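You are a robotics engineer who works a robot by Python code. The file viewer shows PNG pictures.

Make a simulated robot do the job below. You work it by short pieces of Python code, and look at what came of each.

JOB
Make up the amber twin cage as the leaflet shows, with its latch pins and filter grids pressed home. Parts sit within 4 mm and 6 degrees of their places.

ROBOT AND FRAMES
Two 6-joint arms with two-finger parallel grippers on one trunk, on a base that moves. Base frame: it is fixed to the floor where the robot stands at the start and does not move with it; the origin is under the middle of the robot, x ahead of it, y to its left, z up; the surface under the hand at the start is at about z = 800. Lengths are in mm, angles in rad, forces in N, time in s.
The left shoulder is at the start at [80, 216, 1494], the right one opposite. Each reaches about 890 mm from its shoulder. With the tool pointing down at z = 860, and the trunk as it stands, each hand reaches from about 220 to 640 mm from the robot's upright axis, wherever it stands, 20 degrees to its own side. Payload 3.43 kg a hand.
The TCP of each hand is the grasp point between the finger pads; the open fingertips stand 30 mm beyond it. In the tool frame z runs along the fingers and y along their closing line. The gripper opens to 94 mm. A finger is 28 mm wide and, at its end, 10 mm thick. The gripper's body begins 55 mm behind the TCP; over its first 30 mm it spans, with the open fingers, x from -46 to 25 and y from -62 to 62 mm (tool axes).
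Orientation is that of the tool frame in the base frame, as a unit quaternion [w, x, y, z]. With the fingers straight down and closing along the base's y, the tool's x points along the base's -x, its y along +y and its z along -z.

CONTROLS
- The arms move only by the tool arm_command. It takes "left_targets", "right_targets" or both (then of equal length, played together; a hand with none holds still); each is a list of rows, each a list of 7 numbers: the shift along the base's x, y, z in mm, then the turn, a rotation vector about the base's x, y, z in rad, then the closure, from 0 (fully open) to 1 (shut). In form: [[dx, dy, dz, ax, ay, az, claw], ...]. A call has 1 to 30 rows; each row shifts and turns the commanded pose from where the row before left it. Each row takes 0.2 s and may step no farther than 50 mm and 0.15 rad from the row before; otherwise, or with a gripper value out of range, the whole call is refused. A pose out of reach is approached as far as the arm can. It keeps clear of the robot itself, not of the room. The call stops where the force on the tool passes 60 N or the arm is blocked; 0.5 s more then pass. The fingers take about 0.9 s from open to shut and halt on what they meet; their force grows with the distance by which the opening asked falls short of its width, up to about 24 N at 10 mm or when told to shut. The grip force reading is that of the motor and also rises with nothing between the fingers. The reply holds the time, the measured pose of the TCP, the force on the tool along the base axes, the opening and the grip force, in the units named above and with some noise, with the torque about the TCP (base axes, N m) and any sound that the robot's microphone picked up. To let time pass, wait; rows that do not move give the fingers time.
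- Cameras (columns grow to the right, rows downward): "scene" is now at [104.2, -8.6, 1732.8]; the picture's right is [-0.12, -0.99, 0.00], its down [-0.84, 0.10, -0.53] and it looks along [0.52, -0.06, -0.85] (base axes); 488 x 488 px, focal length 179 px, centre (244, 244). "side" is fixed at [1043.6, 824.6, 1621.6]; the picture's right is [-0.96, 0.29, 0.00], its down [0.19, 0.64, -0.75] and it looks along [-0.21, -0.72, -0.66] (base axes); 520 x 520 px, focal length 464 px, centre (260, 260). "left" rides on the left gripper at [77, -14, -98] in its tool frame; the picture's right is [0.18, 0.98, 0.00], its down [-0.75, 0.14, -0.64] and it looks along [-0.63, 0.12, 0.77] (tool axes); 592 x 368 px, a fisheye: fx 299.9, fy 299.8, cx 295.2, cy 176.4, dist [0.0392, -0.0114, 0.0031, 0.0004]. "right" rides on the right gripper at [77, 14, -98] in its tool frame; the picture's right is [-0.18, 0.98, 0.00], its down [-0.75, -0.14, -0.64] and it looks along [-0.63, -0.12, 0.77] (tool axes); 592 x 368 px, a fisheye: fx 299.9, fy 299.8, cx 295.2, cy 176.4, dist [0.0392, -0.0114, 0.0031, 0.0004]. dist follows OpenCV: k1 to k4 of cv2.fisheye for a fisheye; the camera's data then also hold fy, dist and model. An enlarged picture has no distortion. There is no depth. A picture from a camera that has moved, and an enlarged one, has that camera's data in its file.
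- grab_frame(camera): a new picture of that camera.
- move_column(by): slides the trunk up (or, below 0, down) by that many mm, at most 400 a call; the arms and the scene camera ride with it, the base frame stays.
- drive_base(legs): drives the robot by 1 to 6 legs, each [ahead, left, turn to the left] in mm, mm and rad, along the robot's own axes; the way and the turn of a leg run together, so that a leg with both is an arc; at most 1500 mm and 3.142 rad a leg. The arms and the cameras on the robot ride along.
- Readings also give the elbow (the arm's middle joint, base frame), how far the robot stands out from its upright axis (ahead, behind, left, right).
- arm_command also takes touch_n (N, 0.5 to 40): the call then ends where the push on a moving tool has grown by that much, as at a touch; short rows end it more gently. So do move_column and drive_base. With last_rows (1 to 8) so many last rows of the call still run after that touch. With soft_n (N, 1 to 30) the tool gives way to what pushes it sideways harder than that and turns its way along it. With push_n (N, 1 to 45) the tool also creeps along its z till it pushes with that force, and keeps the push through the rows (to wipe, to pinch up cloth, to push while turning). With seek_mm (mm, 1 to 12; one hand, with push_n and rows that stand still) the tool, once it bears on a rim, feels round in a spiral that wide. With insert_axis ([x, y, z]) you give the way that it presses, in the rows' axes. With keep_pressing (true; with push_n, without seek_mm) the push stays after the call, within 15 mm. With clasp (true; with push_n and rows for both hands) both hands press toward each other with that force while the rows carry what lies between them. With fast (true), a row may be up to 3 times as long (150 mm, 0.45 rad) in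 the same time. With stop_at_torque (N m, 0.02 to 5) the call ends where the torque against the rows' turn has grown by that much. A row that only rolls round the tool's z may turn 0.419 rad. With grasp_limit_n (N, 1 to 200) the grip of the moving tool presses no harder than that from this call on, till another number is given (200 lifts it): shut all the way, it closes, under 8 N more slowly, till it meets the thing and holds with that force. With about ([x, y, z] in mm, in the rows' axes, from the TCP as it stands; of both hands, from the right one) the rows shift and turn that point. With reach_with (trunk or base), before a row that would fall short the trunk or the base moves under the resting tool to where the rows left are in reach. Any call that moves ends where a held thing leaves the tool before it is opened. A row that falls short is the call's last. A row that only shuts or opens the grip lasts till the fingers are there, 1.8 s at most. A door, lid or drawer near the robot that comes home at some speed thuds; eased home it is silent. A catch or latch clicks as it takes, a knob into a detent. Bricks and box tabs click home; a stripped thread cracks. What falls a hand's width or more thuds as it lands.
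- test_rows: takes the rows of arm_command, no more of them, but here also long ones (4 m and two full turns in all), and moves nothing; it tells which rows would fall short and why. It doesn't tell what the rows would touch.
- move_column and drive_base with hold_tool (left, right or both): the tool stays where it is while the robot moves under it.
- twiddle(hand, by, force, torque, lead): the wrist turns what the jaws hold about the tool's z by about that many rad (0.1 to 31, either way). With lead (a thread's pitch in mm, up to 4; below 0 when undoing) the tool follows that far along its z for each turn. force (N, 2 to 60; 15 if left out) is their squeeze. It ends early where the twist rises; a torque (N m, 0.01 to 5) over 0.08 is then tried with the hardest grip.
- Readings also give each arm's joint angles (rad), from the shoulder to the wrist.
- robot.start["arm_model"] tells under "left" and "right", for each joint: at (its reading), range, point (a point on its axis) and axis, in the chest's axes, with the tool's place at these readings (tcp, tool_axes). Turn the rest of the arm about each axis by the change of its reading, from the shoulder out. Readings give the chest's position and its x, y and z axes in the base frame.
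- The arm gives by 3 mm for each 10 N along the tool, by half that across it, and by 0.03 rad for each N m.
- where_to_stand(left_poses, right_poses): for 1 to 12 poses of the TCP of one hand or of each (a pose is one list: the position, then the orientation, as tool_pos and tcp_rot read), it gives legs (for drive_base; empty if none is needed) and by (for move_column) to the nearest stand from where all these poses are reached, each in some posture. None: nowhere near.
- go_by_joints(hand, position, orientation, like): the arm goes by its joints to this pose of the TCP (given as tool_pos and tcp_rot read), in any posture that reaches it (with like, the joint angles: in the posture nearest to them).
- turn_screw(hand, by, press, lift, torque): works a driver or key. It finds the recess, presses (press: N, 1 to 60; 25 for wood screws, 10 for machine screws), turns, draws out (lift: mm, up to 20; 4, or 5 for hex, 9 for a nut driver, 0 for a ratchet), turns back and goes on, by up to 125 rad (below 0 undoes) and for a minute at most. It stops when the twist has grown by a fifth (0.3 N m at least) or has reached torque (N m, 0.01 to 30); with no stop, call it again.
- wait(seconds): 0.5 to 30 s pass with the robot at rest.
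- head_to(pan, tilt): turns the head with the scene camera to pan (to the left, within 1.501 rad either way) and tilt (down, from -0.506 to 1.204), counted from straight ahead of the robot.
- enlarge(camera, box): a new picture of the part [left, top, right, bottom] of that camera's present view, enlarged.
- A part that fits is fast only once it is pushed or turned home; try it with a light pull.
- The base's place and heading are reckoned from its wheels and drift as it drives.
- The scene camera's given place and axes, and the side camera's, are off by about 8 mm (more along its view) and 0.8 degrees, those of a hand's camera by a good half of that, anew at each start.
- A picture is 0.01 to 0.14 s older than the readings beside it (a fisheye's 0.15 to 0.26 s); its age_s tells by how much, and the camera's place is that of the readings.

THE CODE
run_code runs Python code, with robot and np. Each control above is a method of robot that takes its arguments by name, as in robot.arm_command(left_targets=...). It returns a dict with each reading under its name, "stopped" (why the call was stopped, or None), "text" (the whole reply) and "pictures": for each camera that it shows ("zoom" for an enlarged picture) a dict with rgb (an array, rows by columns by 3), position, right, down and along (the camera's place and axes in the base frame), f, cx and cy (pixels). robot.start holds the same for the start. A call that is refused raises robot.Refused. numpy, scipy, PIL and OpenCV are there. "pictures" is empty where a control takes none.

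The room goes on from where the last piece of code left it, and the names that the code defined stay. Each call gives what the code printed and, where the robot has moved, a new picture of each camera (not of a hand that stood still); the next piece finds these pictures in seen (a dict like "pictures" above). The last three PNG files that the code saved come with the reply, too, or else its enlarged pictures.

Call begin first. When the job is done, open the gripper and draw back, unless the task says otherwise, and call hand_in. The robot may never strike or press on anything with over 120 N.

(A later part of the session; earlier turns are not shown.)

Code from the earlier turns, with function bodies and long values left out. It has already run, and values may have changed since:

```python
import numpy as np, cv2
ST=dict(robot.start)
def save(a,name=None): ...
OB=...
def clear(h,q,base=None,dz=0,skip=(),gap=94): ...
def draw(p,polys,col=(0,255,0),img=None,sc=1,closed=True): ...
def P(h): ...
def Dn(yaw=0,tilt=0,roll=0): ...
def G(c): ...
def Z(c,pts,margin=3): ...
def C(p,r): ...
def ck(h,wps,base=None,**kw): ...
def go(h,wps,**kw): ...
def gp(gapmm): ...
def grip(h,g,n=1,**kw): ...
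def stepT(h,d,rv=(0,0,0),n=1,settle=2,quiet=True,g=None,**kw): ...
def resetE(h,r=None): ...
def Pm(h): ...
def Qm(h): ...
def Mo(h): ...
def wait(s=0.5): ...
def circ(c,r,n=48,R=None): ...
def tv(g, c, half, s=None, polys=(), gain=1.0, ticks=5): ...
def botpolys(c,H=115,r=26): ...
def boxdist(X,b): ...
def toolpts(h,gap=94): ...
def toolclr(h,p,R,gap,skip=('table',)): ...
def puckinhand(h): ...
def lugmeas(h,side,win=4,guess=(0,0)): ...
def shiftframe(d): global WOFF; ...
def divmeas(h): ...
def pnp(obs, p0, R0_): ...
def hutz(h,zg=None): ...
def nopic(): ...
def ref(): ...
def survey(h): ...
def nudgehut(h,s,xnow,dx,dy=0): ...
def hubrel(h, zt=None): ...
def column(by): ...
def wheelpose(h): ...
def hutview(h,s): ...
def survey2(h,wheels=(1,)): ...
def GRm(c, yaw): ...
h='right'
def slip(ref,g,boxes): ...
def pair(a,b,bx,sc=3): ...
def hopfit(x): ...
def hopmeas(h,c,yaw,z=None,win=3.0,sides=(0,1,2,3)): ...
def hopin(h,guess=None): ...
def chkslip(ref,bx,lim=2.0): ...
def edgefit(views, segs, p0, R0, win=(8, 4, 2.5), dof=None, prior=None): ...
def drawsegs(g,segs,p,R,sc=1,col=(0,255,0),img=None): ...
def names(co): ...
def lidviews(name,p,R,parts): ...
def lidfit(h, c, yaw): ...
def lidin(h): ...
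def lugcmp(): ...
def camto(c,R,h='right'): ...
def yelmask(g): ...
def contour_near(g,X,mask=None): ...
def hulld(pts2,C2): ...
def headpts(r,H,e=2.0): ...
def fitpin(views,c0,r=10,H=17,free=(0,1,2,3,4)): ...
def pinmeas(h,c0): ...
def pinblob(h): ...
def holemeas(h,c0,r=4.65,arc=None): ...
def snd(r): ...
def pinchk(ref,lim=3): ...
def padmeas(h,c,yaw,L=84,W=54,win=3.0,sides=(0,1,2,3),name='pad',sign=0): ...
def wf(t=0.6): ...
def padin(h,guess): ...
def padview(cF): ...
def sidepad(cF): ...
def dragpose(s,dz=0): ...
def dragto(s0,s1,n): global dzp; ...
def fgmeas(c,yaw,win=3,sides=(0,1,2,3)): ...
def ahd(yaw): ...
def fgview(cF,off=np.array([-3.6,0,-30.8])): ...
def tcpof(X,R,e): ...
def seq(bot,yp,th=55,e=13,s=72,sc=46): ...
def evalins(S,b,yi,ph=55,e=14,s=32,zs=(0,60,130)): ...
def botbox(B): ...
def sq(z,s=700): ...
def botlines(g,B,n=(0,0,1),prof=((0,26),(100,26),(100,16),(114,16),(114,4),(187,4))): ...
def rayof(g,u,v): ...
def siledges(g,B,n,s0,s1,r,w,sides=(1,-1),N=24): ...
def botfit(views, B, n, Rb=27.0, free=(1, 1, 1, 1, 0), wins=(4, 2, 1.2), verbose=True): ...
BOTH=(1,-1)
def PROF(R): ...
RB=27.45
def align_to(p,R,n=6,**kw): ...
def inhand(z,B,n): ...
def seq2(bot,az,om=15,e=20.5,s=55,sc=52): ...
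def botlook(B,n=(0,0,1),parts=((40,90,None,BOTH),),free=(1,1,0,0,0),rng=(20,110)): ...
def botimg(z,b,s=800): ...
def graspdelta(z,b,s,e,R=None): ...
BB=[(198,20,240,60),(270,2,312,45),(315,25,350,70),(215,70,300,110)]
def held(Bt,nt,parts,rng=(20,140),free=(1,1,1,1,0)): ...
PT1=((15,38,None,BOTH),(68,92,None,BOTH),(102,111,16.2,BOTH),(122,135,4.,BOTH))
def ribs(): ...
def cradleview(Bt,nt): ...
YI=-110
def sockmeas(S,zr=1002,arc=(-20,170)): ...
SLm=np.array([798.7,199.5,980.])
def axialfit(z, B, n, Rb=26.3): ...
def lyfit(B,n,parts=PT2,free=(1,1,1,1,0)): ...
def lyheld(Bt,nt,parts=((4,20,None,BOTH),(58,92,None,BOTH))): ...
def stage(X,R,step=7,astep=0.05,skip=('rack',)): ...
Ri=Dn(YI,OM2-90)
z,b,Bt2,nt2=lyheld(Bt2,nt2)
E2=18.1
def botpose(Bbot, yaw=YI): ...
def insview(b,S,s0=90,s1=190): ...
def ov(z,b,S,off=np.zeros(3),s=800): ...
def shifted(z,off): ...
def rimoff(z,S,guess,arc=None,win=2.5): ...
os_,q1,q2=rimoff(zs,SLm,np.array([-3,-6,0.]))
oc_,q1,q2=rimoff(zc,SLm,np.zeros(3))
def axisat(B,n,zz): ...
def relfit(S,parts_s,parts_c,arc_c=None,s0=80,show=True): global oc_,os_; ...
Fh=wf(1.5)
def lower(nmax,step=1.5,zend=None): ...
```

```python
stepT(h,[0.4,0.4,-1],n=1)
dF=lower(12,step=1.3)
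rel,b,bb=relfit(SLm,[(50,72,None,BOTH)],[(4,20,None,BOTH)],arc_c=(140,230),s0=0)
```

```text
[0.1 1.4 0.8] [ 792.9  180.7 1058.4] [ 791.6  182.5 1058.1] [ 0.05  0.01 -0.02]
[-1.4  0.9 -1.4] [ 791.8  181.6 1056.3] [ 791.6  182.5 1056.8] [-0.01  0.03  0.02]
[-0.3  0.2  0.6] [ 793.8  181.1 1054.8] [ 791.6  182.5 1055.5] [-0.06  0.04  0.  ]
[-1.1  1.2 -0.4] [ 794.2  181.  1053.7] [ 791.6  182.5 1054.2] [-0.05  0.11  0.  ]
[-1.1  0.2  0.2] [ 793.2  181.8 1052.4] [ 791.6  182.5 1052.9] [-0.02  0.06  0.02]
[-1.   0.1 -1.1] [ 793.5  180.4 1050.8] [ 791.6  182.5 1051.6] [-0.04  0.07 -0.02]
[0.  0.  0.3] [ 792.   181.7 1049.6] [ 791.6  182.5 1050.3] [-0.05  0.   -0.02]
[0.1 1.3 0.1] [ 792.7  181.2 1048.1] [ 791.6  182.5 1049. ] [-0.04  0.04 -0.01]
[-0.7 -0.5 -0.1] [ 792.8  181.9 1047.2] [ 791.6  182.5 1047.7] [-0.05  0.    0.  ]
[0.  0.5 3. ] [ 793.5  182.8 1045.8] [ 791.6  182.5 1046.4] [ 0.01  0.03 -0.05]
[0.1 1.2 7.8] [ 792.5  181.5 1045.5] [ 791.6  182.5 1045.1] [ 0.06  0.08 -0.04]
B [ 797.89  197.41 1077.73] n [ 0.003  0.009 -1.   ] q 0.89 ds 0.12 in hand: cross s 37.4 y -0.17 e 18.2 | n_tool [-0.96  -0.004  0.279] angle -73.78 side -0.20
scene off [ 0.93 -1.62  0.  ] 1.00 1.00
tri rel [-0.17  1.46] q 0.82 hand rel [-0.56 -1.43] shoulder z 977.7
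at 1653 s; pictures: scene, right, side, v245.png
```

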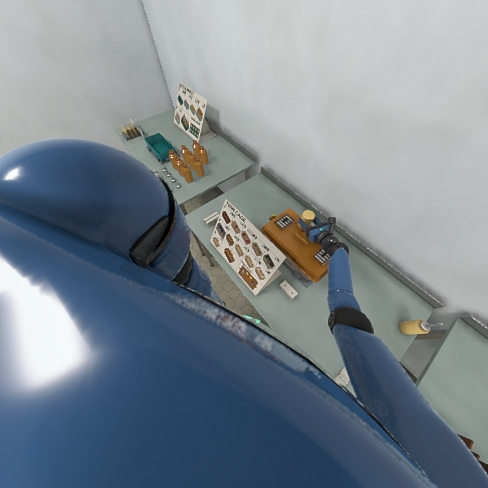

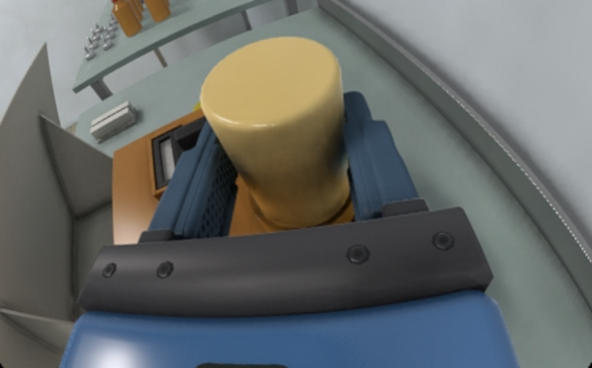

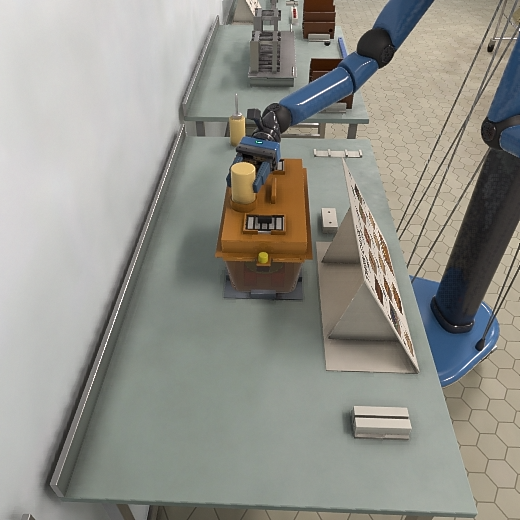

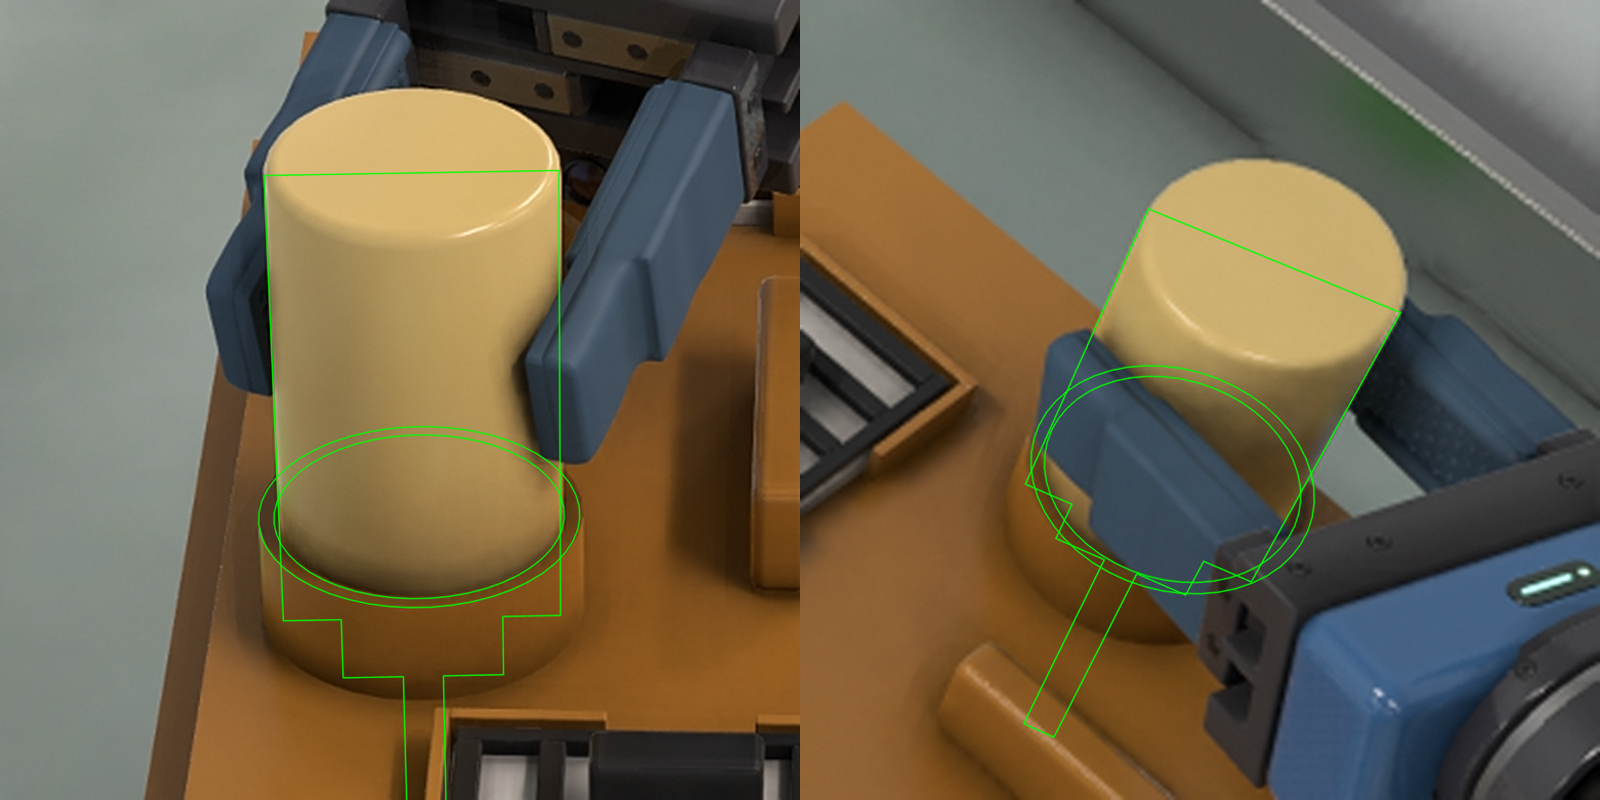

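```python
stepT(h,[0,0,0.9],n=1);print(wf(0.6)-Fh)
grip(h,gp(53),2);grip(h,gp(58),2);grip(h,gp(74),2);wait(0.5)
resetE(h)
stepT(h,-Qm(h)[:,2]*55+[0,0,5],n=8,touch_n=4,quiet=False)
stepT(h,-Qm(h)[:,2]*20+[0,0,40],n=4);wait(0.5)
OB['botL']=('c',SLm[:2].copy(),28.,980.,1080.)
zs=Z('side',C(SLm+[0,0,50],70));zc=Z('scene',C(SLm+[0,0,50],70))
z,b,Bt,nt=lyfit(SLm+[0,0,98],[0,0,-1.],parts=((5,70,None,BOTH),))
save(np.hstack([sq(zs,620),sq(zc,620),botimg(z,b,620)]))
```

```text
[-0.301  1.483  5.3  ]
right cmd [ 791.6  182.5 1046. ] meas [ 793.3  182.6 1046.2] ypr [-109.7   74.     0.1] F [-0.5  0.  -2.1] M [-0.06  0.03  0.01] gap 54.5 gf 3.5 t 1655.5
right cmd [ 791.6  182.5 1046. ] meas [ 793.2  182.2 1046.1] ypr [-109.7   74.     0. ] F [-0.3 -0.2 -0.4] M [-0.01  0.02  0.  ] gap 57.8 gf 0.0 t 1656.5
right cmd [ 791.6  182.5 1046. ] meas [ 792.2  181.6 1047. ] ypr [-109.9   74.    -0.1] F [-0.3 -1.2 -0.2] M [ 0.03 -0.01 -0.02] gap 73.6 gf 0.1 t 1657.5
right cmd [ 773.8  131.5 1066. ] meas [ 773.5  131.1 1064.9] ypr [-109.6   74.     0.2] F [ 0.7  0.1 -0.7] M [-0.01 -0.03  0.02] gap 73.6 gf 0.1 t 1660.9
B [ 798.29  197.02 1077.75] n [ 0.002  0.013 -1.   ] q 0.92 ds 0.25 in hand: cross s -5.7 y 1.27 e 91.0 | n_tool [-0.958 -0.003  0.288] angle -73.26 side -0.15
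at 1663 s; pictures: scene, right, side, v246.png
```

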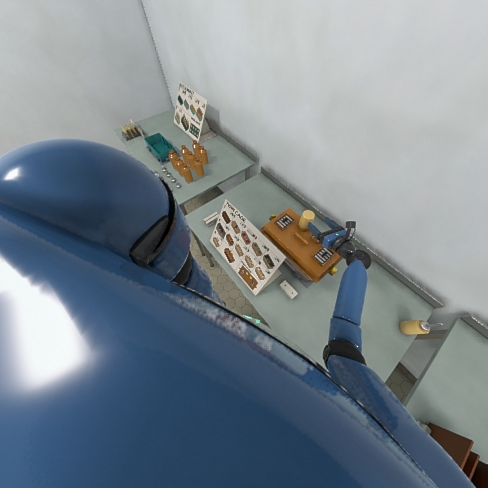

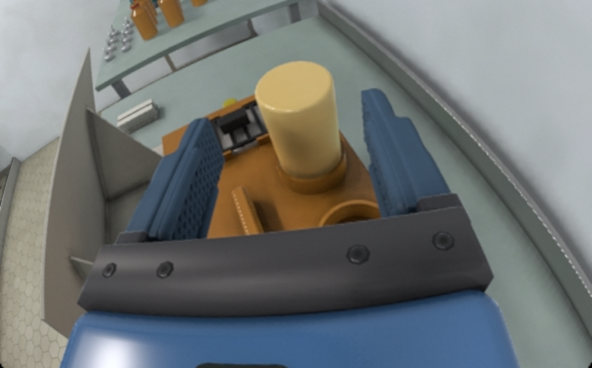

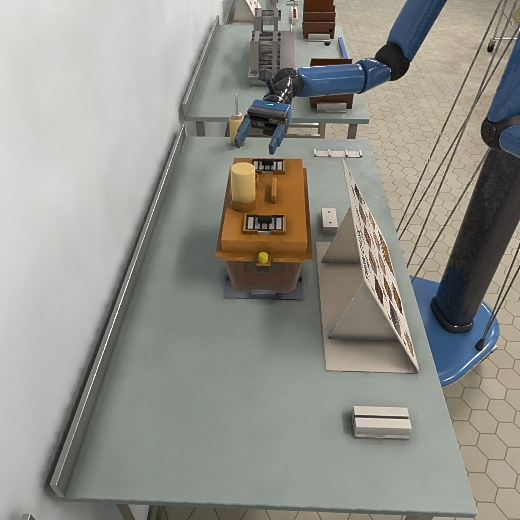

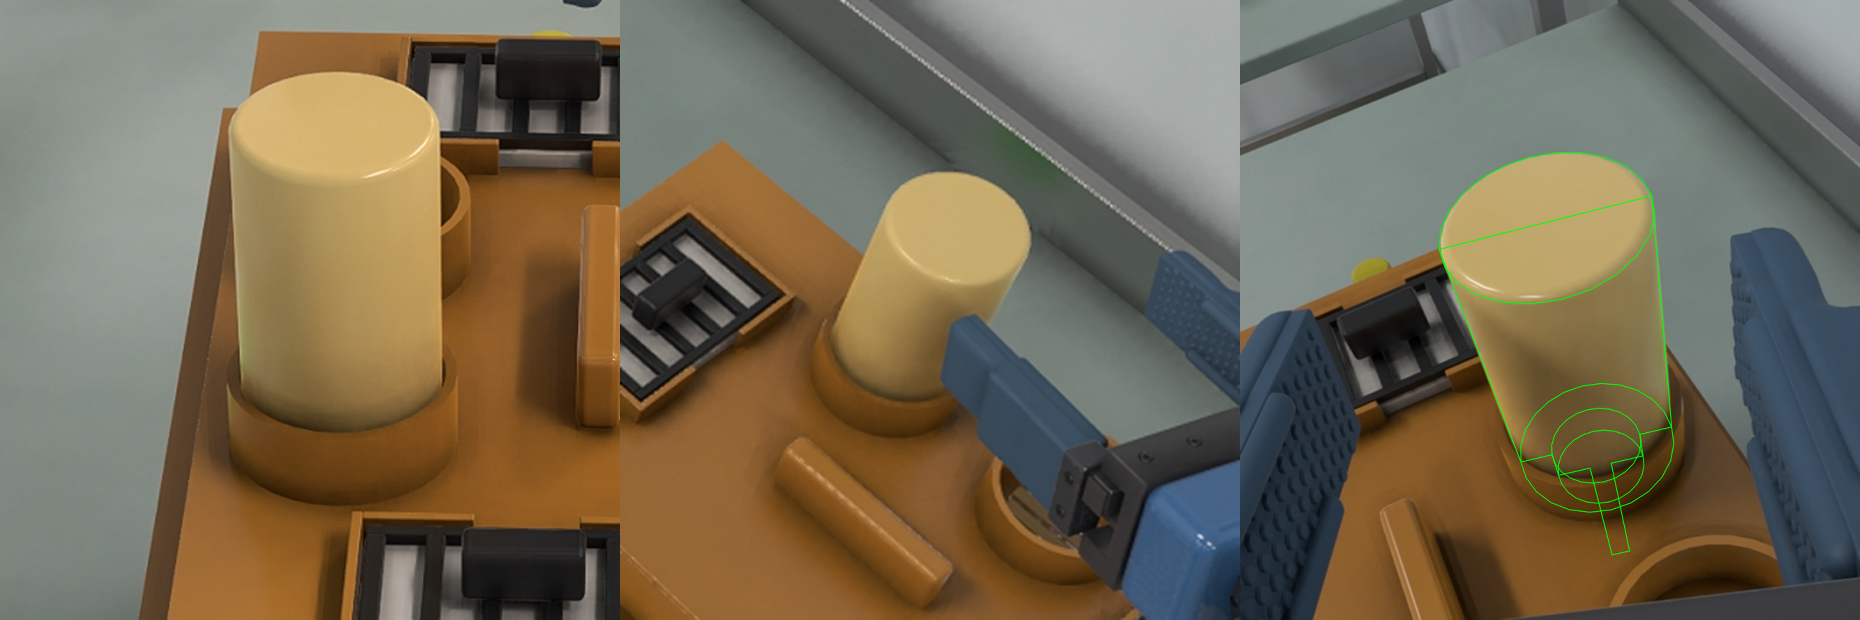

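```python
SRm=np.array([797.9,109.5,980.])
go(h,[(tcpof(SRm+[0,0,110],Ri,E2),Ri),(tcpof(SRm+[0,0,90],Ri,E2),Ri)],gap=74);wait(0.5)
z,o,i=sockmeas(SRm,zr=1001,arc=(-35,195))
zsR=Z('side',C(SRm+[0,0,15],45));zcR=Z('scene',C(SRm+[0,0,15],45))
save(np.hstack([tv(z,SRm+[0,0,21],40,s=7.7,polys=[circ(o[0],o[1])])[:616],sq({'rgb':draw(shifted(zsR,os_),[circ(SRm+[0,0,21],31.4),circ(SRm+[0,0,21],28.4)],sc=1.6)},616),sq(zcR,616)]))
B1=np.array([861.3,-442.7,801.])
for az,dz in ((-20,0),(-30,0),(-30,-60),(-20,-60)):
    print(az,dz);ck(h,[([760,-60,1130],Ri),([680,-230,1030],Dn(YI,-40)),([640,-300,950],Dn(-90,0)),([640,-300,950],Dn(30,0)),([640,-300,950],Dn(135,-10)),([680,-340,915],Dn(az+180,-50))]+seq2(B1,az,e=18.6)[:4],gap=78,dz=dz,skip=('bot1','neck1','noz1'))
```

```text
[ 792.   93. 1095.] err 0.0 mar 1.10 [-0.21  0.39  0.    1.2   1.19 -0.87  1.84] clr (46, 'botL', 'finger')
[ 792.   93. 1075.] err 0.0 mar 1.09 [-0.21  0.39  0.    1.13  1.25 -0.85  1.75] clr (37, 'fgR', 'body')
right cmd [ 791.5   93.5 1074.9] meas [ 790.3   94.6 1075. ] ypr [-108.8   74.5    1.1] F [-0.5 -0.5  0. ] M [ 0.02 -0.   -0.04] gap 73.6 gf 0.0 t 1664.4
outer [ 798.33  109.38 1001.  ] 30.01 q 0.64 inner [ 798.3   110.95 1001.  ] 27.03 q 0.89 tool [ 790.58   95.44 1074.42] [-109.39   74.61    0.48]
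-20 0
[ 760.  -60. 1130.] err 0.0 mar 0.77 [ 0.1   0.18  0.    1.6   1.19 -1.24  1.91] clr (49, 'fgR', 'body')
[ 680. -230. 1030.] err 0.0 mar 0.33 [ 0.38  0.05  0.    1.78  0.69 -1.68  1.84] clr (106, 'lid', 'finger')
[ 640. -300.  950.] err 0.0 mar 0.25 [ 0.24  0.03  0.    1.7   0.   -1.73  1.51] clr (115, 'rack', 'finger')
[ 640. -300.  950.] err 0.0 mar 0.28 [ 0.24  0.03  0.    1.7   0.   -1.73 -0.58] clr (111, 'rack', 'finger')
[ 640. -300.  950.] err 0.0 mar 0.28 [ 0.17 -0.04  0.    1.77 -0.12 -1.6  -2.36] clr (110, 'rack', 'finger')
[ 680. -340.  915.] err 0.0 mar 0.45 [ 0.21 -0.23  0.    1.61 -0.44 -0.58 -2.56] clr (84, 'table', 'finger')
[ 790. -417.  886.] err 0.0 mar 0.09 [ 0.39  0.18  0.    0.78 -2.78 -0.37 -0.31] clr (55, 'table', 'body')
[ 844. -437.  861.] err 25.0 mar 0.00 [ 0.39  0.48  0.    0.26 -2.86 -0.55 -0.2 ] clr (45, 'table', 'body')
[ 844. -437.  891.] err 5.0 mar 0.00 [ 0.4   0.44  0.    0.38 -2.86 -0.49 -0.21] clr (63, 'table', 'body')
[ 600. -354.  900.] err 0.0 mar 0.29 [-0.18  0.17  0.    0.84 -1.16 -1.72 -0.93] clr (61, 'table', 'body')
-30 0
[ 760.  -60. 1130.] err 0.0 mar 0.77 [ 0.1   0.18  0.    1.6   1.19 -1.24  1.91] clr (49, 'fgR', 'body')
[ 680. -230. 1030.] err 0.0 mar 0.33 [ 0.38  0.05  0.    1.78  0.69 -1.68  1.84] clr (106, 'lid', 'finger')
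[ 640. -300.  950.] err 0.0 mar 0.25 [ 0.24  0.03  0.    1.7   0.   -1.73  1.51] clr (115, 'rack', 'finger')
[ 640. -300.  950.] err 0.0 mar 0.28 [ 0.24  0.03  0.    1.7   0.   -1.73 -0.58] clr (111, 'rack', 'finger')
[ 640. -300.  950.] err 0.0 mar 0.28 [ 0.17 -0.04  0.    1.77 -0.12 -1.6  -2.36] clr (110, 'rack', 'finger')
[ 680. -340.  915.] err 0.0 mar 0.56 [ 0.12 -0.2   0.    1.58 -0.68 -0.73 -2.2 ] clr (84, 'table', 'finger')
[ 796. -405.  886.] err 0.0 mar 0.64 [ 0.26  0.23  0.    0.69 -2.22 -0.55 -0.72] clr (55, 'table', 'body')
[ 846. -434.  861.] err 28.4 mar 0.18 [ 0.32  0.51  0.    0.22 -2.52 -0.62 -0.41] clr (47, 'table', 'body')
[ 846. -434.  891.] err 6.2 mar 0.18 [ 0.32  0.53  0.    0.22 -2.5  -0.64 -0.43] clr (65, 'table', 'body')
[ 600. -354.  900.] err 24.5 mar 0.00 [-0.18  0.55  0.    0.03 -1.13 -1.59 -0.54] clr (48, 'table', 'body')
-30 -60
[ 760.  -60. 1130.] err 0.0 mar 0.70 [ 0.1   0.22  0.    1.75  1.14 -1.31  2.09] clr (4, 'fgR', 'body')
[ 680. -230. 1030.] err 0.0 mar 0.19 [ 0.38  0.08  0.    1.93  0.72 -1.82  1.96] clr (106, 'lid', 'finger')
[ 640. -300.  950.] err 0.0 mar 0.07 [ 0.24  0.05  0.    1.86  0.   -1.91  1.51] clr (115, 'rack', 'finger')
[ 640. -300.  950.] err 0.0 mar 0.09 [ 0.24  0.05  0.    1.86  0.   -1.91 -0.58] clr (111, 'rack', 'finger')
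[ 640. -300.  950.] err 0.0 mar 0.09 [ 0.17 -0.02  0.    1.93 -0.13 -1.79 -2.38] clr (110, 'rack', 'finger')
[ 680. -340.  915.] err 0.0 mar 0.38 [ 0.12 -0.23  0.    1.81 -0.58 -0.88 -2.35] clr (84, 'table', 'finger')
[ 796. -405.  886.] err 0.0 mar 0.75 [ 0.26  0.09  0.    1.13 -1.72 -0.43 -1.28] clr (55, 'table', 'body')
[ 846. -434.  861.] err 0.0 mar 0.63 [ 0.32  0.34  0.    0.67 -2.19 -0.46 -0.79] clr (30, 'table', 'body')
[ 846. -434.  891.] err 0.0 mar 0.88 [ 0.32  0.26  0.    0.91 -1.87 -0.39 -1.14] clr (60, 'table', 'body')
[ 600. -354.  900.] err 0.0 mar 0.19 [-0.18  0.06  0.    1.21 -1.2  -1.82 -1.17] clr (61, 'table', 'body')
-20 -60
[ 760.  -60. 1130.] err 0.0 mar 0.70 [ 0.1   0.22  0.    1.75  1.14 -1.31  2.09] clr (4, 'fgR', 'body')
[ 680. -230. 1030.] err 0.0 mar 0.19 [ 0.38  0.08  0.    1.93  0.72 -1.82  1.96] clr (106, 'lid', 'finger')
[ 640. -300.  950.] err 0.0 mar 0.07 [ 0.24  0.05  0.    1.86  0.   -1.91  1.51] clr (115, 'rack', 'finger')
[ 640. -300.  950.] err 0.0 mar 0.09 [ 0.24  0.05  0.    1.86  0.   -1.91 -0.58] clr (111, 'rack', 'finger')
[ 640. -300.  950.] err 0.0 mar 0.09 [ 0.17 -0.02  0.    1.93 -0.13 -1.79 -2.38] clr (110, 'rack', 'finger')
[ 680. -340.  915.] err 0.0 mar 0.33 [ 0.21 -0.26  0.    1.83 -0.35 -0.76 -2.67] clr (84, 'table', 'finger')
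[ 790. -417.  886.] err 0.0 mar 0.36 [ 0.39  0.04  0.    1.18 -2.14 -0.16 -0.96] clr (55, 'table', 'body')
[ 844. -437.  861.] err 0.0 mar 0.12 [ 0.41  0.3   0.    0.74 -2.74 -0.29 -0.35] clr (30, 'table', 'body')
[ 844. -437.  891.] err 0.0 mar 0.46 [ 0.41  0.22  0.    0.96 -2.4  -0.17 -0.71] clr (60, 'table', 'body')
[ 600. -354.  900.] err 0.0 mar 0.19 [-0.18  0.06  0.    1.21 -1.2  -1.82 -1.17] clr (61, 'table', 'body')
at 1665 s; pictures: scene, right, side, v247.png
```

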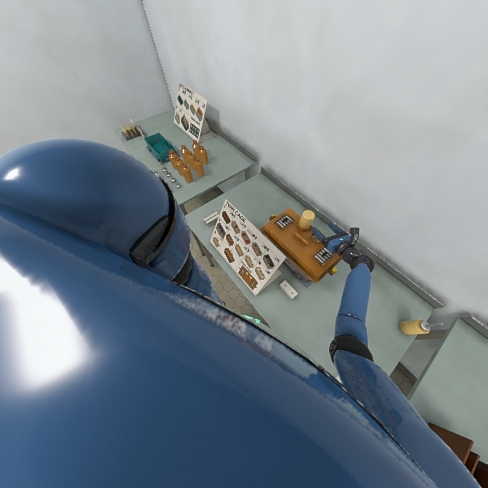

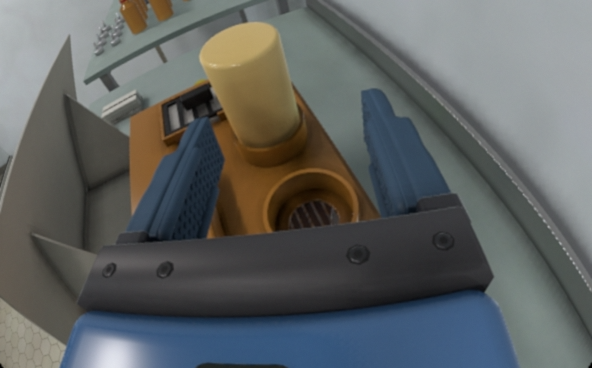

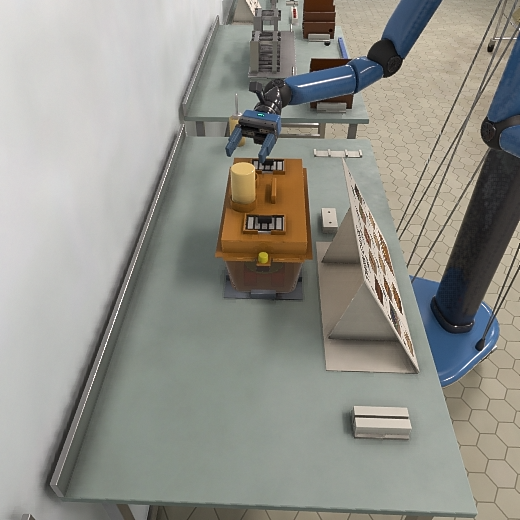

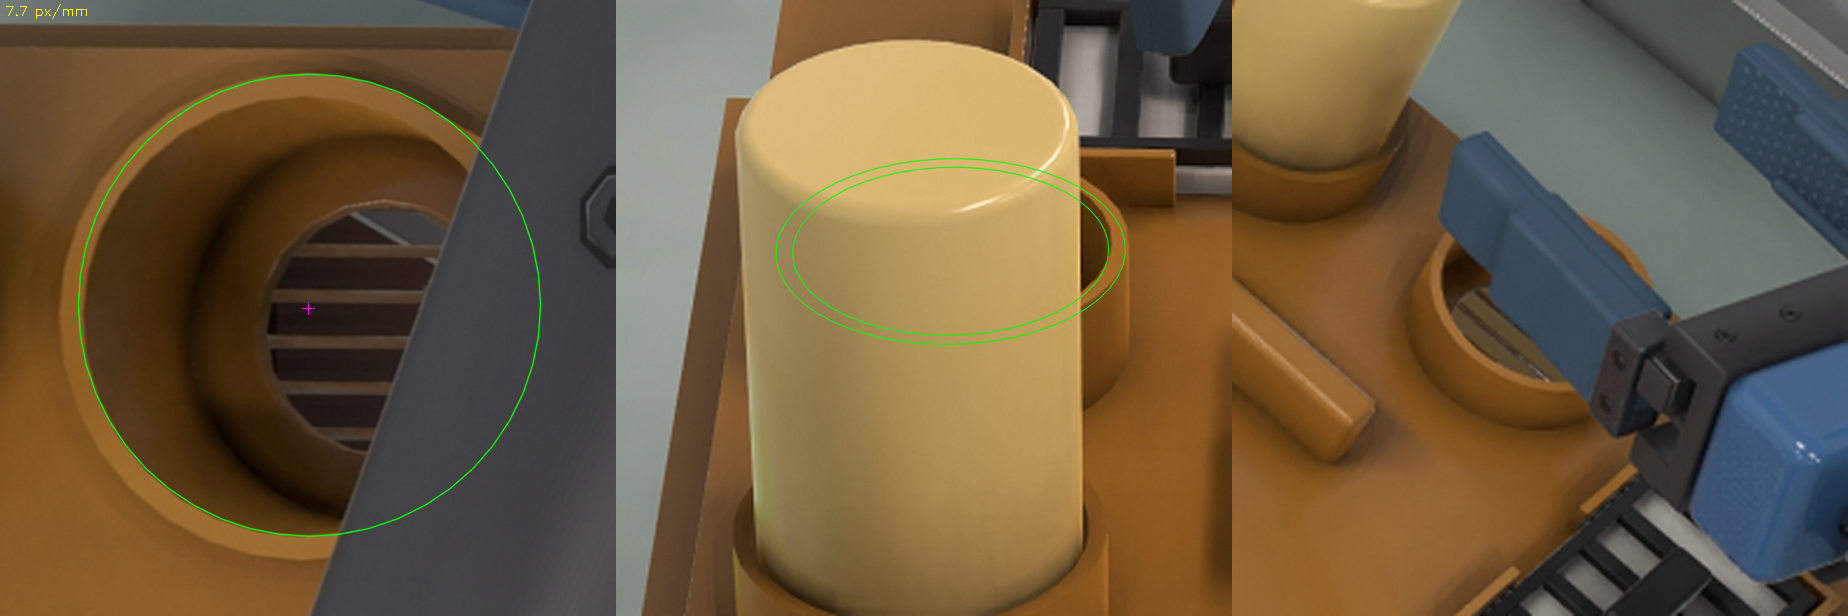

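```python
SRm=np.array([797.3,109.9,980.])
print('left arm',clear('left',ST['left_joint angles'],None,-70))
AZ=-38
go(h,[(tcpof(SRm+[-10,-25,125],Ri,E2),Ri),([760,-60,1130],Ri),([680,-230,1030],Dn(YI,-40)),([650,-300,970],Dn(-90,0)),([650,-300,970],Dn(30,0)),([660,-300,970],Dn(135,-10)),([720,-350,975],Dn(AZ+180,-55))],gap=78)
print('right arm',clear(h,ST['right_joint angles'],None,-70))
ck(h,seq2(B1,AZ,e=18.6),gap=78,dz=-70,skip=('bot1','neck1','noz1'))
```

```text
left arm (258, 'leaf', 'upper')
[ 781.   69. 1110.] err 0.0 mar 1.07 [-0.17  0.32  0.    1.35  1.15 -0.94  1.91] clr (54, 'fgR', 'body')
[ 760.  -60. 1130.] err 0.0 mar 0.77 [ 0.1   0.18  0.    1.6   1.19 -1.24  1.91] clr (85, 'fgR', 'body')
[ 680. -230. 1030.] err 0.0 mar 0.33 [ 0.38  0.05  0.    1.78  0.69 -1.68  1.84] clr (106, 'lid', 'finger')
[ 650. -300.  970.] err 0.0 mar 0.21 [ 0.23  0.06  0.    1.72  0.   -1.78  1.51] clr (135, 'rack', 'finger')
[ 650. -300.  970.] err 0.0 mar 0.22 [ 0.23  0.06  0.    1.72  0.   -1.78 -0.58] clr (132, 'rack', 'finger')
[ 660. -300.  970.] err 0.0 mar 0.22 [ 0.17  0.02  0.    1.76 -0.12 -1.66 -2.37] clr (133, 'rack', 'finger')
[ 720. -350.  975.] err 0.0 mar 0.46 [ 0.08 -0.1   0.    1.64 -0.79 -0.91 -2.09] clr (131, 'bot1', 'finger')
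right cmd [ 719.7 -350.   974.8] meas [ 718.7 -349.9  974.3] ypr [142.5  55.2   0.3] F [-0.1  0.1 -0.3] M [0. 0. 0.] gap 73.6 gf 0.1 t 1677.3
right arm (75, 'table', 'finger')
[ 801. -396.  886.] err 0.0 mar 1.07 [ 0.17  0.13  0.    1.1  -1.58 -0.65 -1.36] clr (55, 'table', 'body')
[ 847. -432.  861.] err 0.0 mar 0.62 [ 0.25  0.37  0.    0.66 -1.92 -0.6  -0.99] clr (30, 'table', 'body')
[ 847. -432.  891.] err 0.0 mar 0.87 [ 0.25  0.29  0.    0.9  -1.68 -0.57 -1.27] clr (60, 'table', 'body')
[ 600. -354.  900.] err 0.0 mar 0.18 [-0.18  0.04  0.    1.26 -1.21 -1.83 -1.21] clr (61, 'table', 'body')
[ 558. -366.  912.] err 0.0 mar 0.20 [ 0.12 -0.19  0.    1.94 -0.53 -1.75 -1.62] clr (66, 'rack', 'finger')
[ 558. -380.  879.] err 0.0 mar 0.17 [ 0.67 -0.09  0.    1.8   0.24 -1.83 -2.02] clr (35, 'rack', 'finger')
[ 558. -380.  849.] err 0.0 mar 0.27 [ 0.67 -0.08  0.    1.7   0.23 -1.74 -2.04] clr (5, 'rack', 'finger')
at 1677 s; pictures: scene, right, side
```

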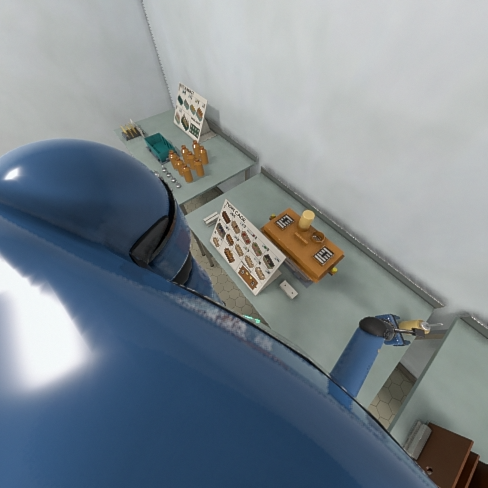

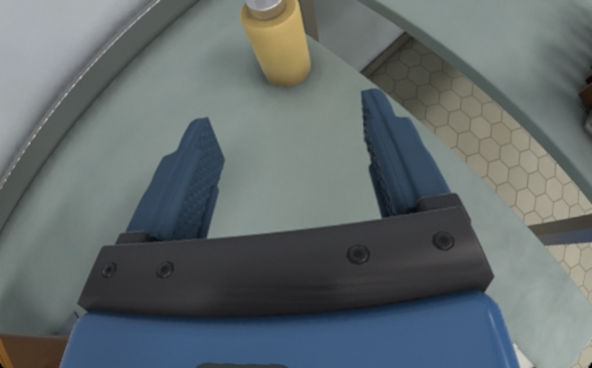

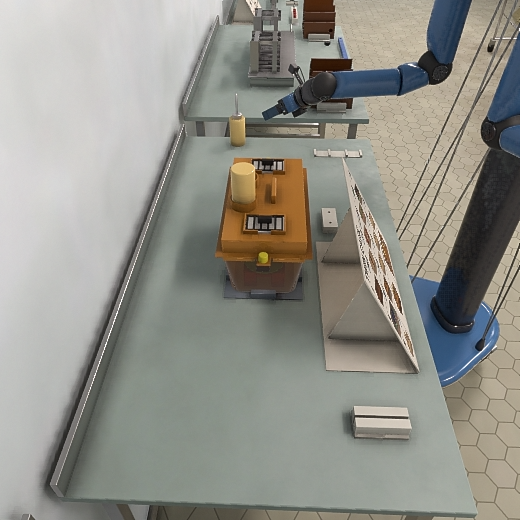

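```python
grip(h,gp(80),1)
column(-70)
OM=15;Rq=Dn(AZ+180,-(90-OM));pg=tcpof(B1+[0,0,55],Rq,18.6)
go(h,[(pg-Rq[:,2]*62+[0,0,5],Rq)],gap=80,step=25,astep=0.09)
wait(0.5)
z,b,Bt,nt=botlook(B1,parts=((35,92,None,BOTH),),rng=(20,130))
save(np.hstack([botimg(z,b),sq(Z('side',np.vstack([botbox(B1),C(Pm(h),60)])),800)]))
```

```text
right cmd [ 719.7 -350.   974.8] meas [ 718.7 -349.8  974.1] ypr [142.5  55.2   0.3] F [ 0.5 -0.2  0. ] M [-0.02  0.02 -0.02] gap 79.4 gf 0.1 t 1677.9
chest z 1433.3 [-765.0, 75.0]
[ 800. -395.  882.] err 0.0 mar 1.05 [ 0.16  0.13  0.    1.08 -1.6  -0.65 -1.33] clr (34, 'bot1', 'finger')
right cmd [ 800.8 -394.1  880.8] meas [ 801.7 -393.5  879.8] ypr [141.3  75.1  -0.4] F [ 0.7 -0.6  0.2] M [-0.02  0.02 -0.01] gap 79.4 gf 0.0 t 1680.9
bottle B [ 861.27 -443.28  801.  ] n [0. 0. 1.] R 27.45 q 1.00
in hand: cross s 57.9 y 2.07 e 80.0 | n_tool [ 0.966 -0.001 -0.259] angle 104.99 side -0.07
at 1681 s; pictures: scene, right, left, side, v248.png
```

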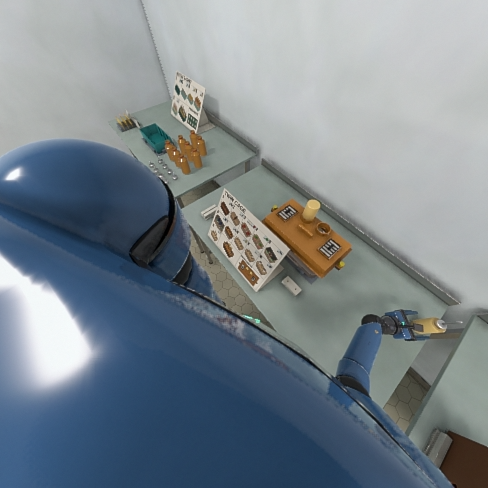

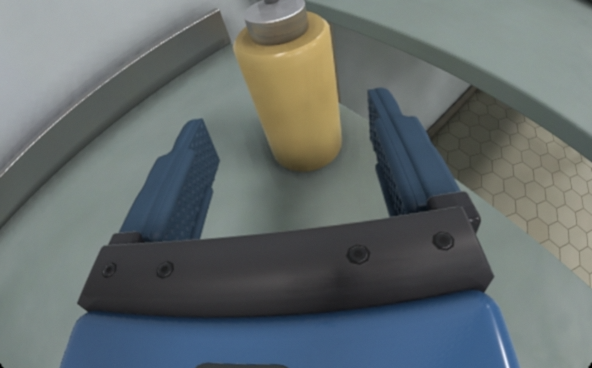

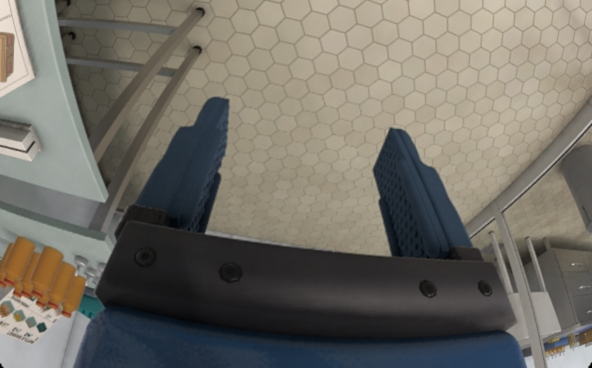

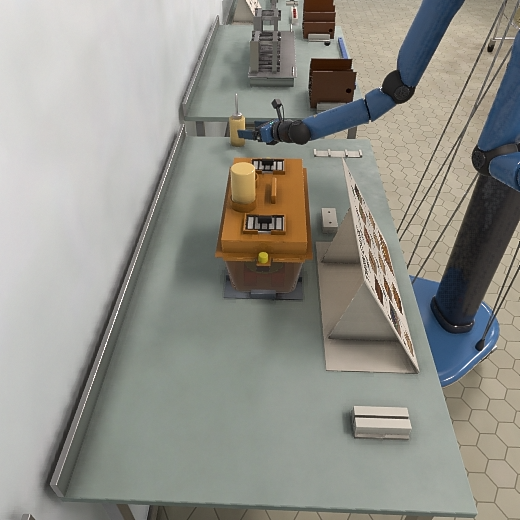

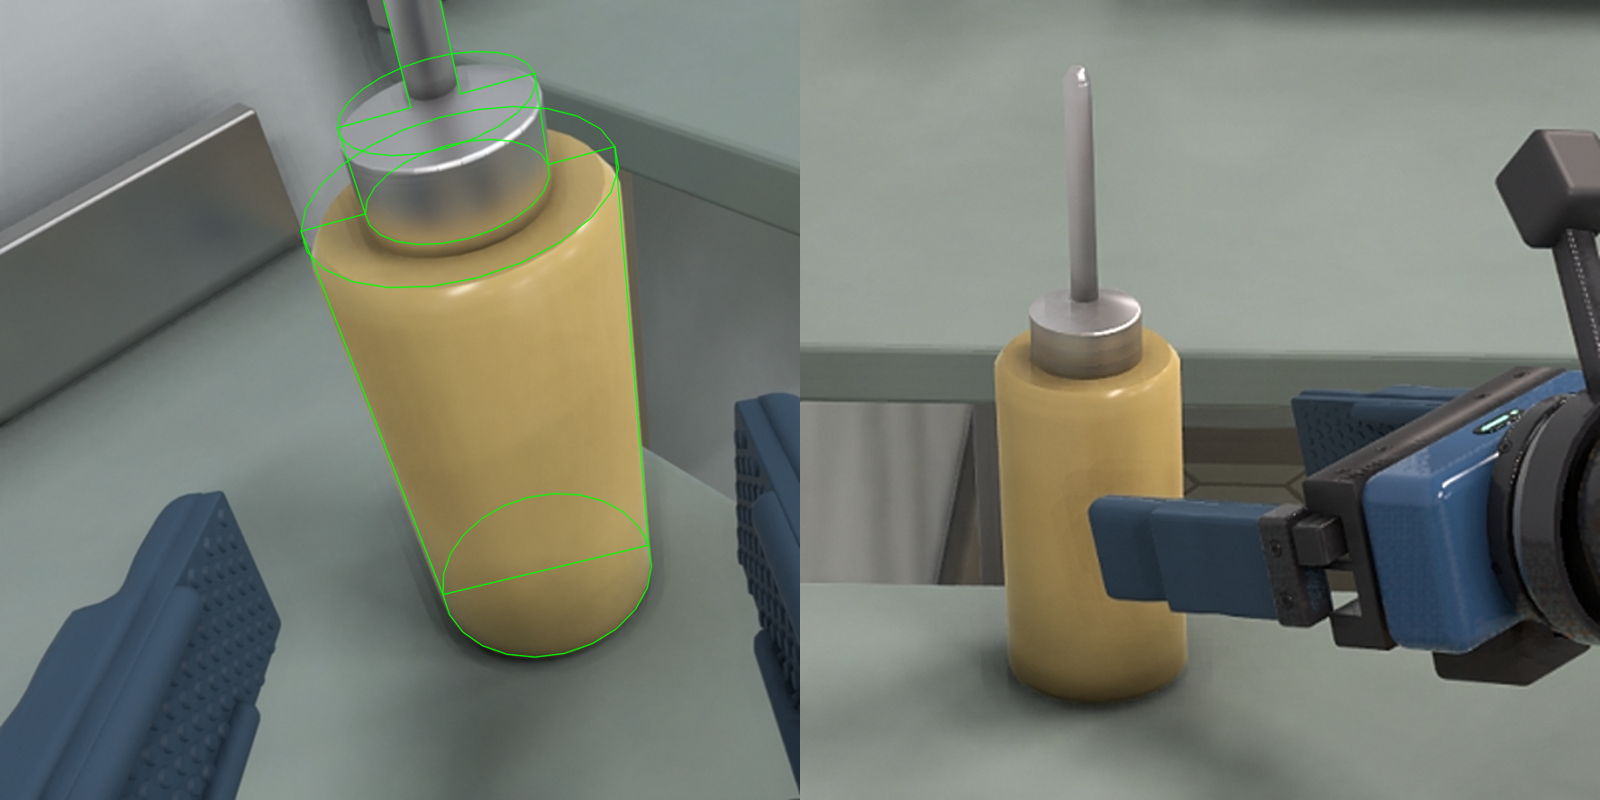

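```python
d=graspdelta(z,b,55,18.3)
stepT(h,d,n=10,touch_n=5,quiet=False);wait(0.5)
z,b,Bt,nt=botlook(b[0],parts=((20,80,None,BOTH),))
d=graspdelta(z,b,55,18.3);print(d)
if np.linalg.norm(d)>0.7:
    stepT(h,d,n=2);wait(0.5);z,b,Bt,nt=botlook(b[0],parts=((20,80,None,BOTH),))
save(np.hstack([botimg(z,b),sq(Z('side',np.vstack([botbox(B1)])),800)]))
```

```text
right cmd [ 846.1 -432.4  862.1] meas [ 845.7 -431.7  862.4] ypr [141.7  74.9   0. ] F [-0.4  0.3 -1.3] M [0.02 0.01 0.02] gap 79.4 gf 0.1 t 1684.4
bottle B [ 861.74 -442.37  801.  ] n [0. 0. 1.] R 27.45 q 0.77
in hand: cross s 56.2 y -1.09 e 19.5 | n_tool [ 0.966  0.001 -0.26 ] angle 105.07 side 0.03
[ 1.56   0.16  -1.511]
bottle B [ 861.18 -442.74  801.  ] n [0. 0. 1.] R 27.45 q 0.83
in hand: cross s 53.7 y -0.76 e 18.1 | n_tool [ 0.966 -0.001 -0.258] angle 104.95 side -0.07
at 1686 s; pictures: scene, right, side, v249.png
```

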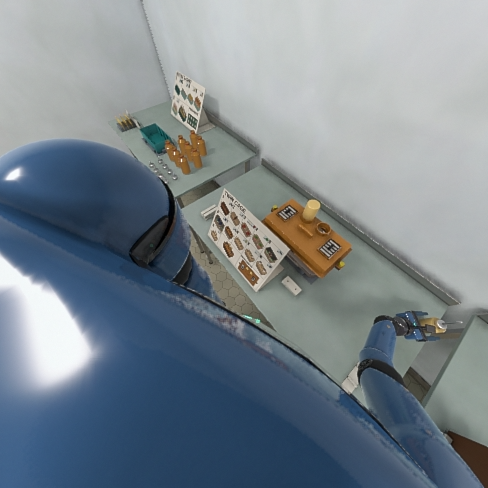

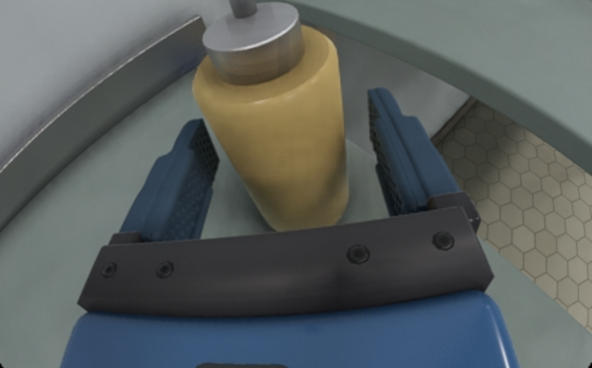

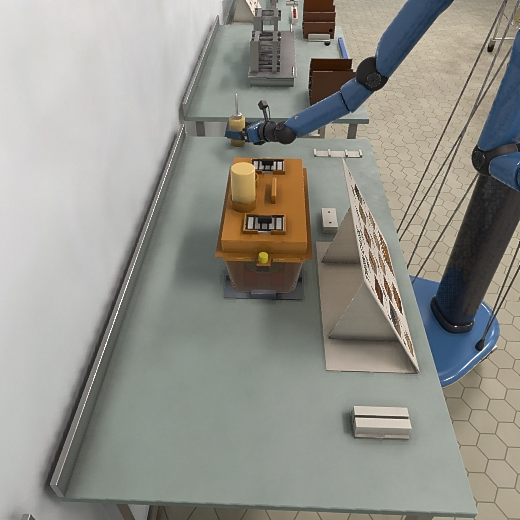

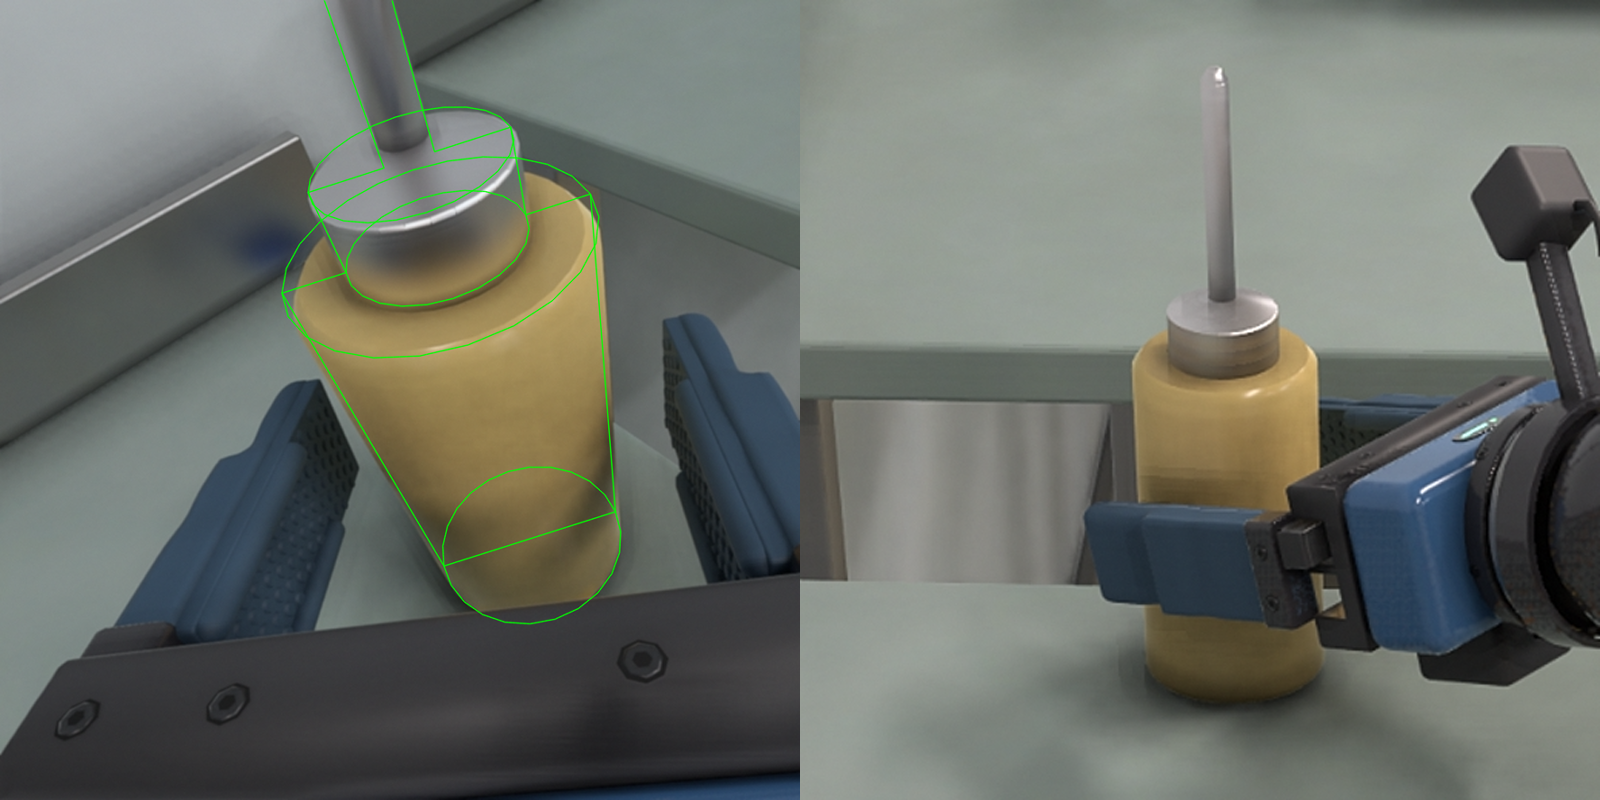

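```python
stepT(h,Qm(h)[:,1]*(-0.7)+[0,0,0.8],n=1)
Fe=wf(1.0)
grip(h,gp(62),2);grip(h,gp(57),2);grip(h,gp(52),2);grip(h,1.0,2);wait(0.5)
z,b,Bt1,nt1=botlook(b[0],parts=((20,40,None,BOTH),(65,90,None,BOTH)))
S1=-Bt1[0]/nt1[0];E1=(Bt1+nt1*S1)[2];print(S1,E1)
bref=G(h)
for k in ('bot1','neck1','noz1'): OB.pop(k,None)
stepT(h,[0,0,8],n=4);print('weight',wf(1.0)-Fe);chkslip(bref,BB,lim=3)
stepT(h,[0,0,12],n=4);chkslip(bref,BB,lim=3)
R=Dn(120,OM-90);go(h,[(tcpof([760,-400,878],R,E1),R)],gap=54,step=10,astep=0.05);chkslip(bref,BB,lim=5)
R=Dn(100,OM-90);go(h,[(tcpof([660,-380,886],R,E1),R)],gap=54,step=10,astep=0.05);wait(0.5)
z,b,Bt,nt=held(Bt1,nt1,PT1)
save(np.hstack([bref['rgb'],G(h)['rgb']]))
```

```text
right cmd [ 848.1 -431.7  861.4] meas [ 848.  -432.2  860.9] ypr [141.7  75.   -0. ] F [-1.   0.4  0.4] M [ 0.01  0.   -0.01] gap 61.6 gf 0.0 t 1689.0
right cmd [ 848.1 -431.7  861.4] meas [ 848.  -431.6  860.7] ypr [141.5  75.   -0.2] F [ 1.  -0.3  0.1] M [ 0.    0.02 -0.02] gap 56.4 gf 0.0 t 1690.2
right cmd [ 848.1 -431.7  861.4] meas [ 846.6 -432.9  860.3] ypr [141.4  74.9  -0.2] F [-0.4  0.9  0.3] M [-0.01  0.03 -0.03] gap 54.2 gf 6.9 t 1691.0
right cmd [ 848.1 -431.7  861.4] meas [ 846.6 -432.9  860.3] ypr [141.5  74.9  -0.1] F [ 0.1 -0.2  0.6] M [0.02 0.01 0.01] gap 54.1 gf 23.7 t 1692.0
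bottle B [ 859.85 -443.72  801.  ] n [0. 0. 1.] R 27.45 q 0.72
in hand: cross s 54.8 y -0.06 e 17.8 | n_tool [ 0.966 -0.001 -0.26 ] angle 105.08 side -0.07
54.82708144266926 17.845665337126327
weight [ 0.088  0.665 -3.4  ]
z 868 [(0.25, 0.25, 0.96), (0.0, 0.0, 0.94), (0.0, 0.0, 0.99), (0.0, 0.0, 1.0)]
z 880 [(0.0, 0.25, 0.8), (0.0, 0.0, 0.85), (0.25, 1.25, 0.85), (0.0, 0.0, 1.0)]
[ 751. -385.  883.] err 0.0 mar 0.85 [ 0.    0.18  0.    1.02 -1.44 -1.16 -1.28] clr (50, 'table', 'body')
right cmd [ 750.7 -385.1  882.2] meas [ 748.8 -385.3  881. ] ypr [119.4  74.8  -0.8] F [ 0.1 -0.4 -2.2] M [0.06 0.05 0.04] gap 54.1 gf 23.4 t 1698.9
z 881 [(0.25, 0.0, 0.89), (0.0, -0.25, 0.79), (0.25, 0.0, 0.94), (-0.75, -0.25, 0.96)]
[ 657. -363.  891.] err 0.0 mar 0.39 [-0.13  0.11  0.    1.14 -1.28 -1.61 -1.23] clr (54, 'table', 'body')
right cmd [ 657.  -363.2  890.6] meas [ 657.2 -363.7  890.5] ypr [99.4 75.3 -0.8] F [ 0.9  0.4 -2.7] M [0.03 0.   0.01] gap 54.1 gf 23.3 t 1701.4
bottle B [ 661.34 -383.2   831.07] n [-0.02   0.038  0.999] R 27.45 q 0.91
in hand: cross s 54.5 y -0.33 e 19.0 | n_tool [ 0.956  0.009 -0.293] angle 107.07 side 0.52
at 1702 s; pictures: scene, right, side, v250.png
```

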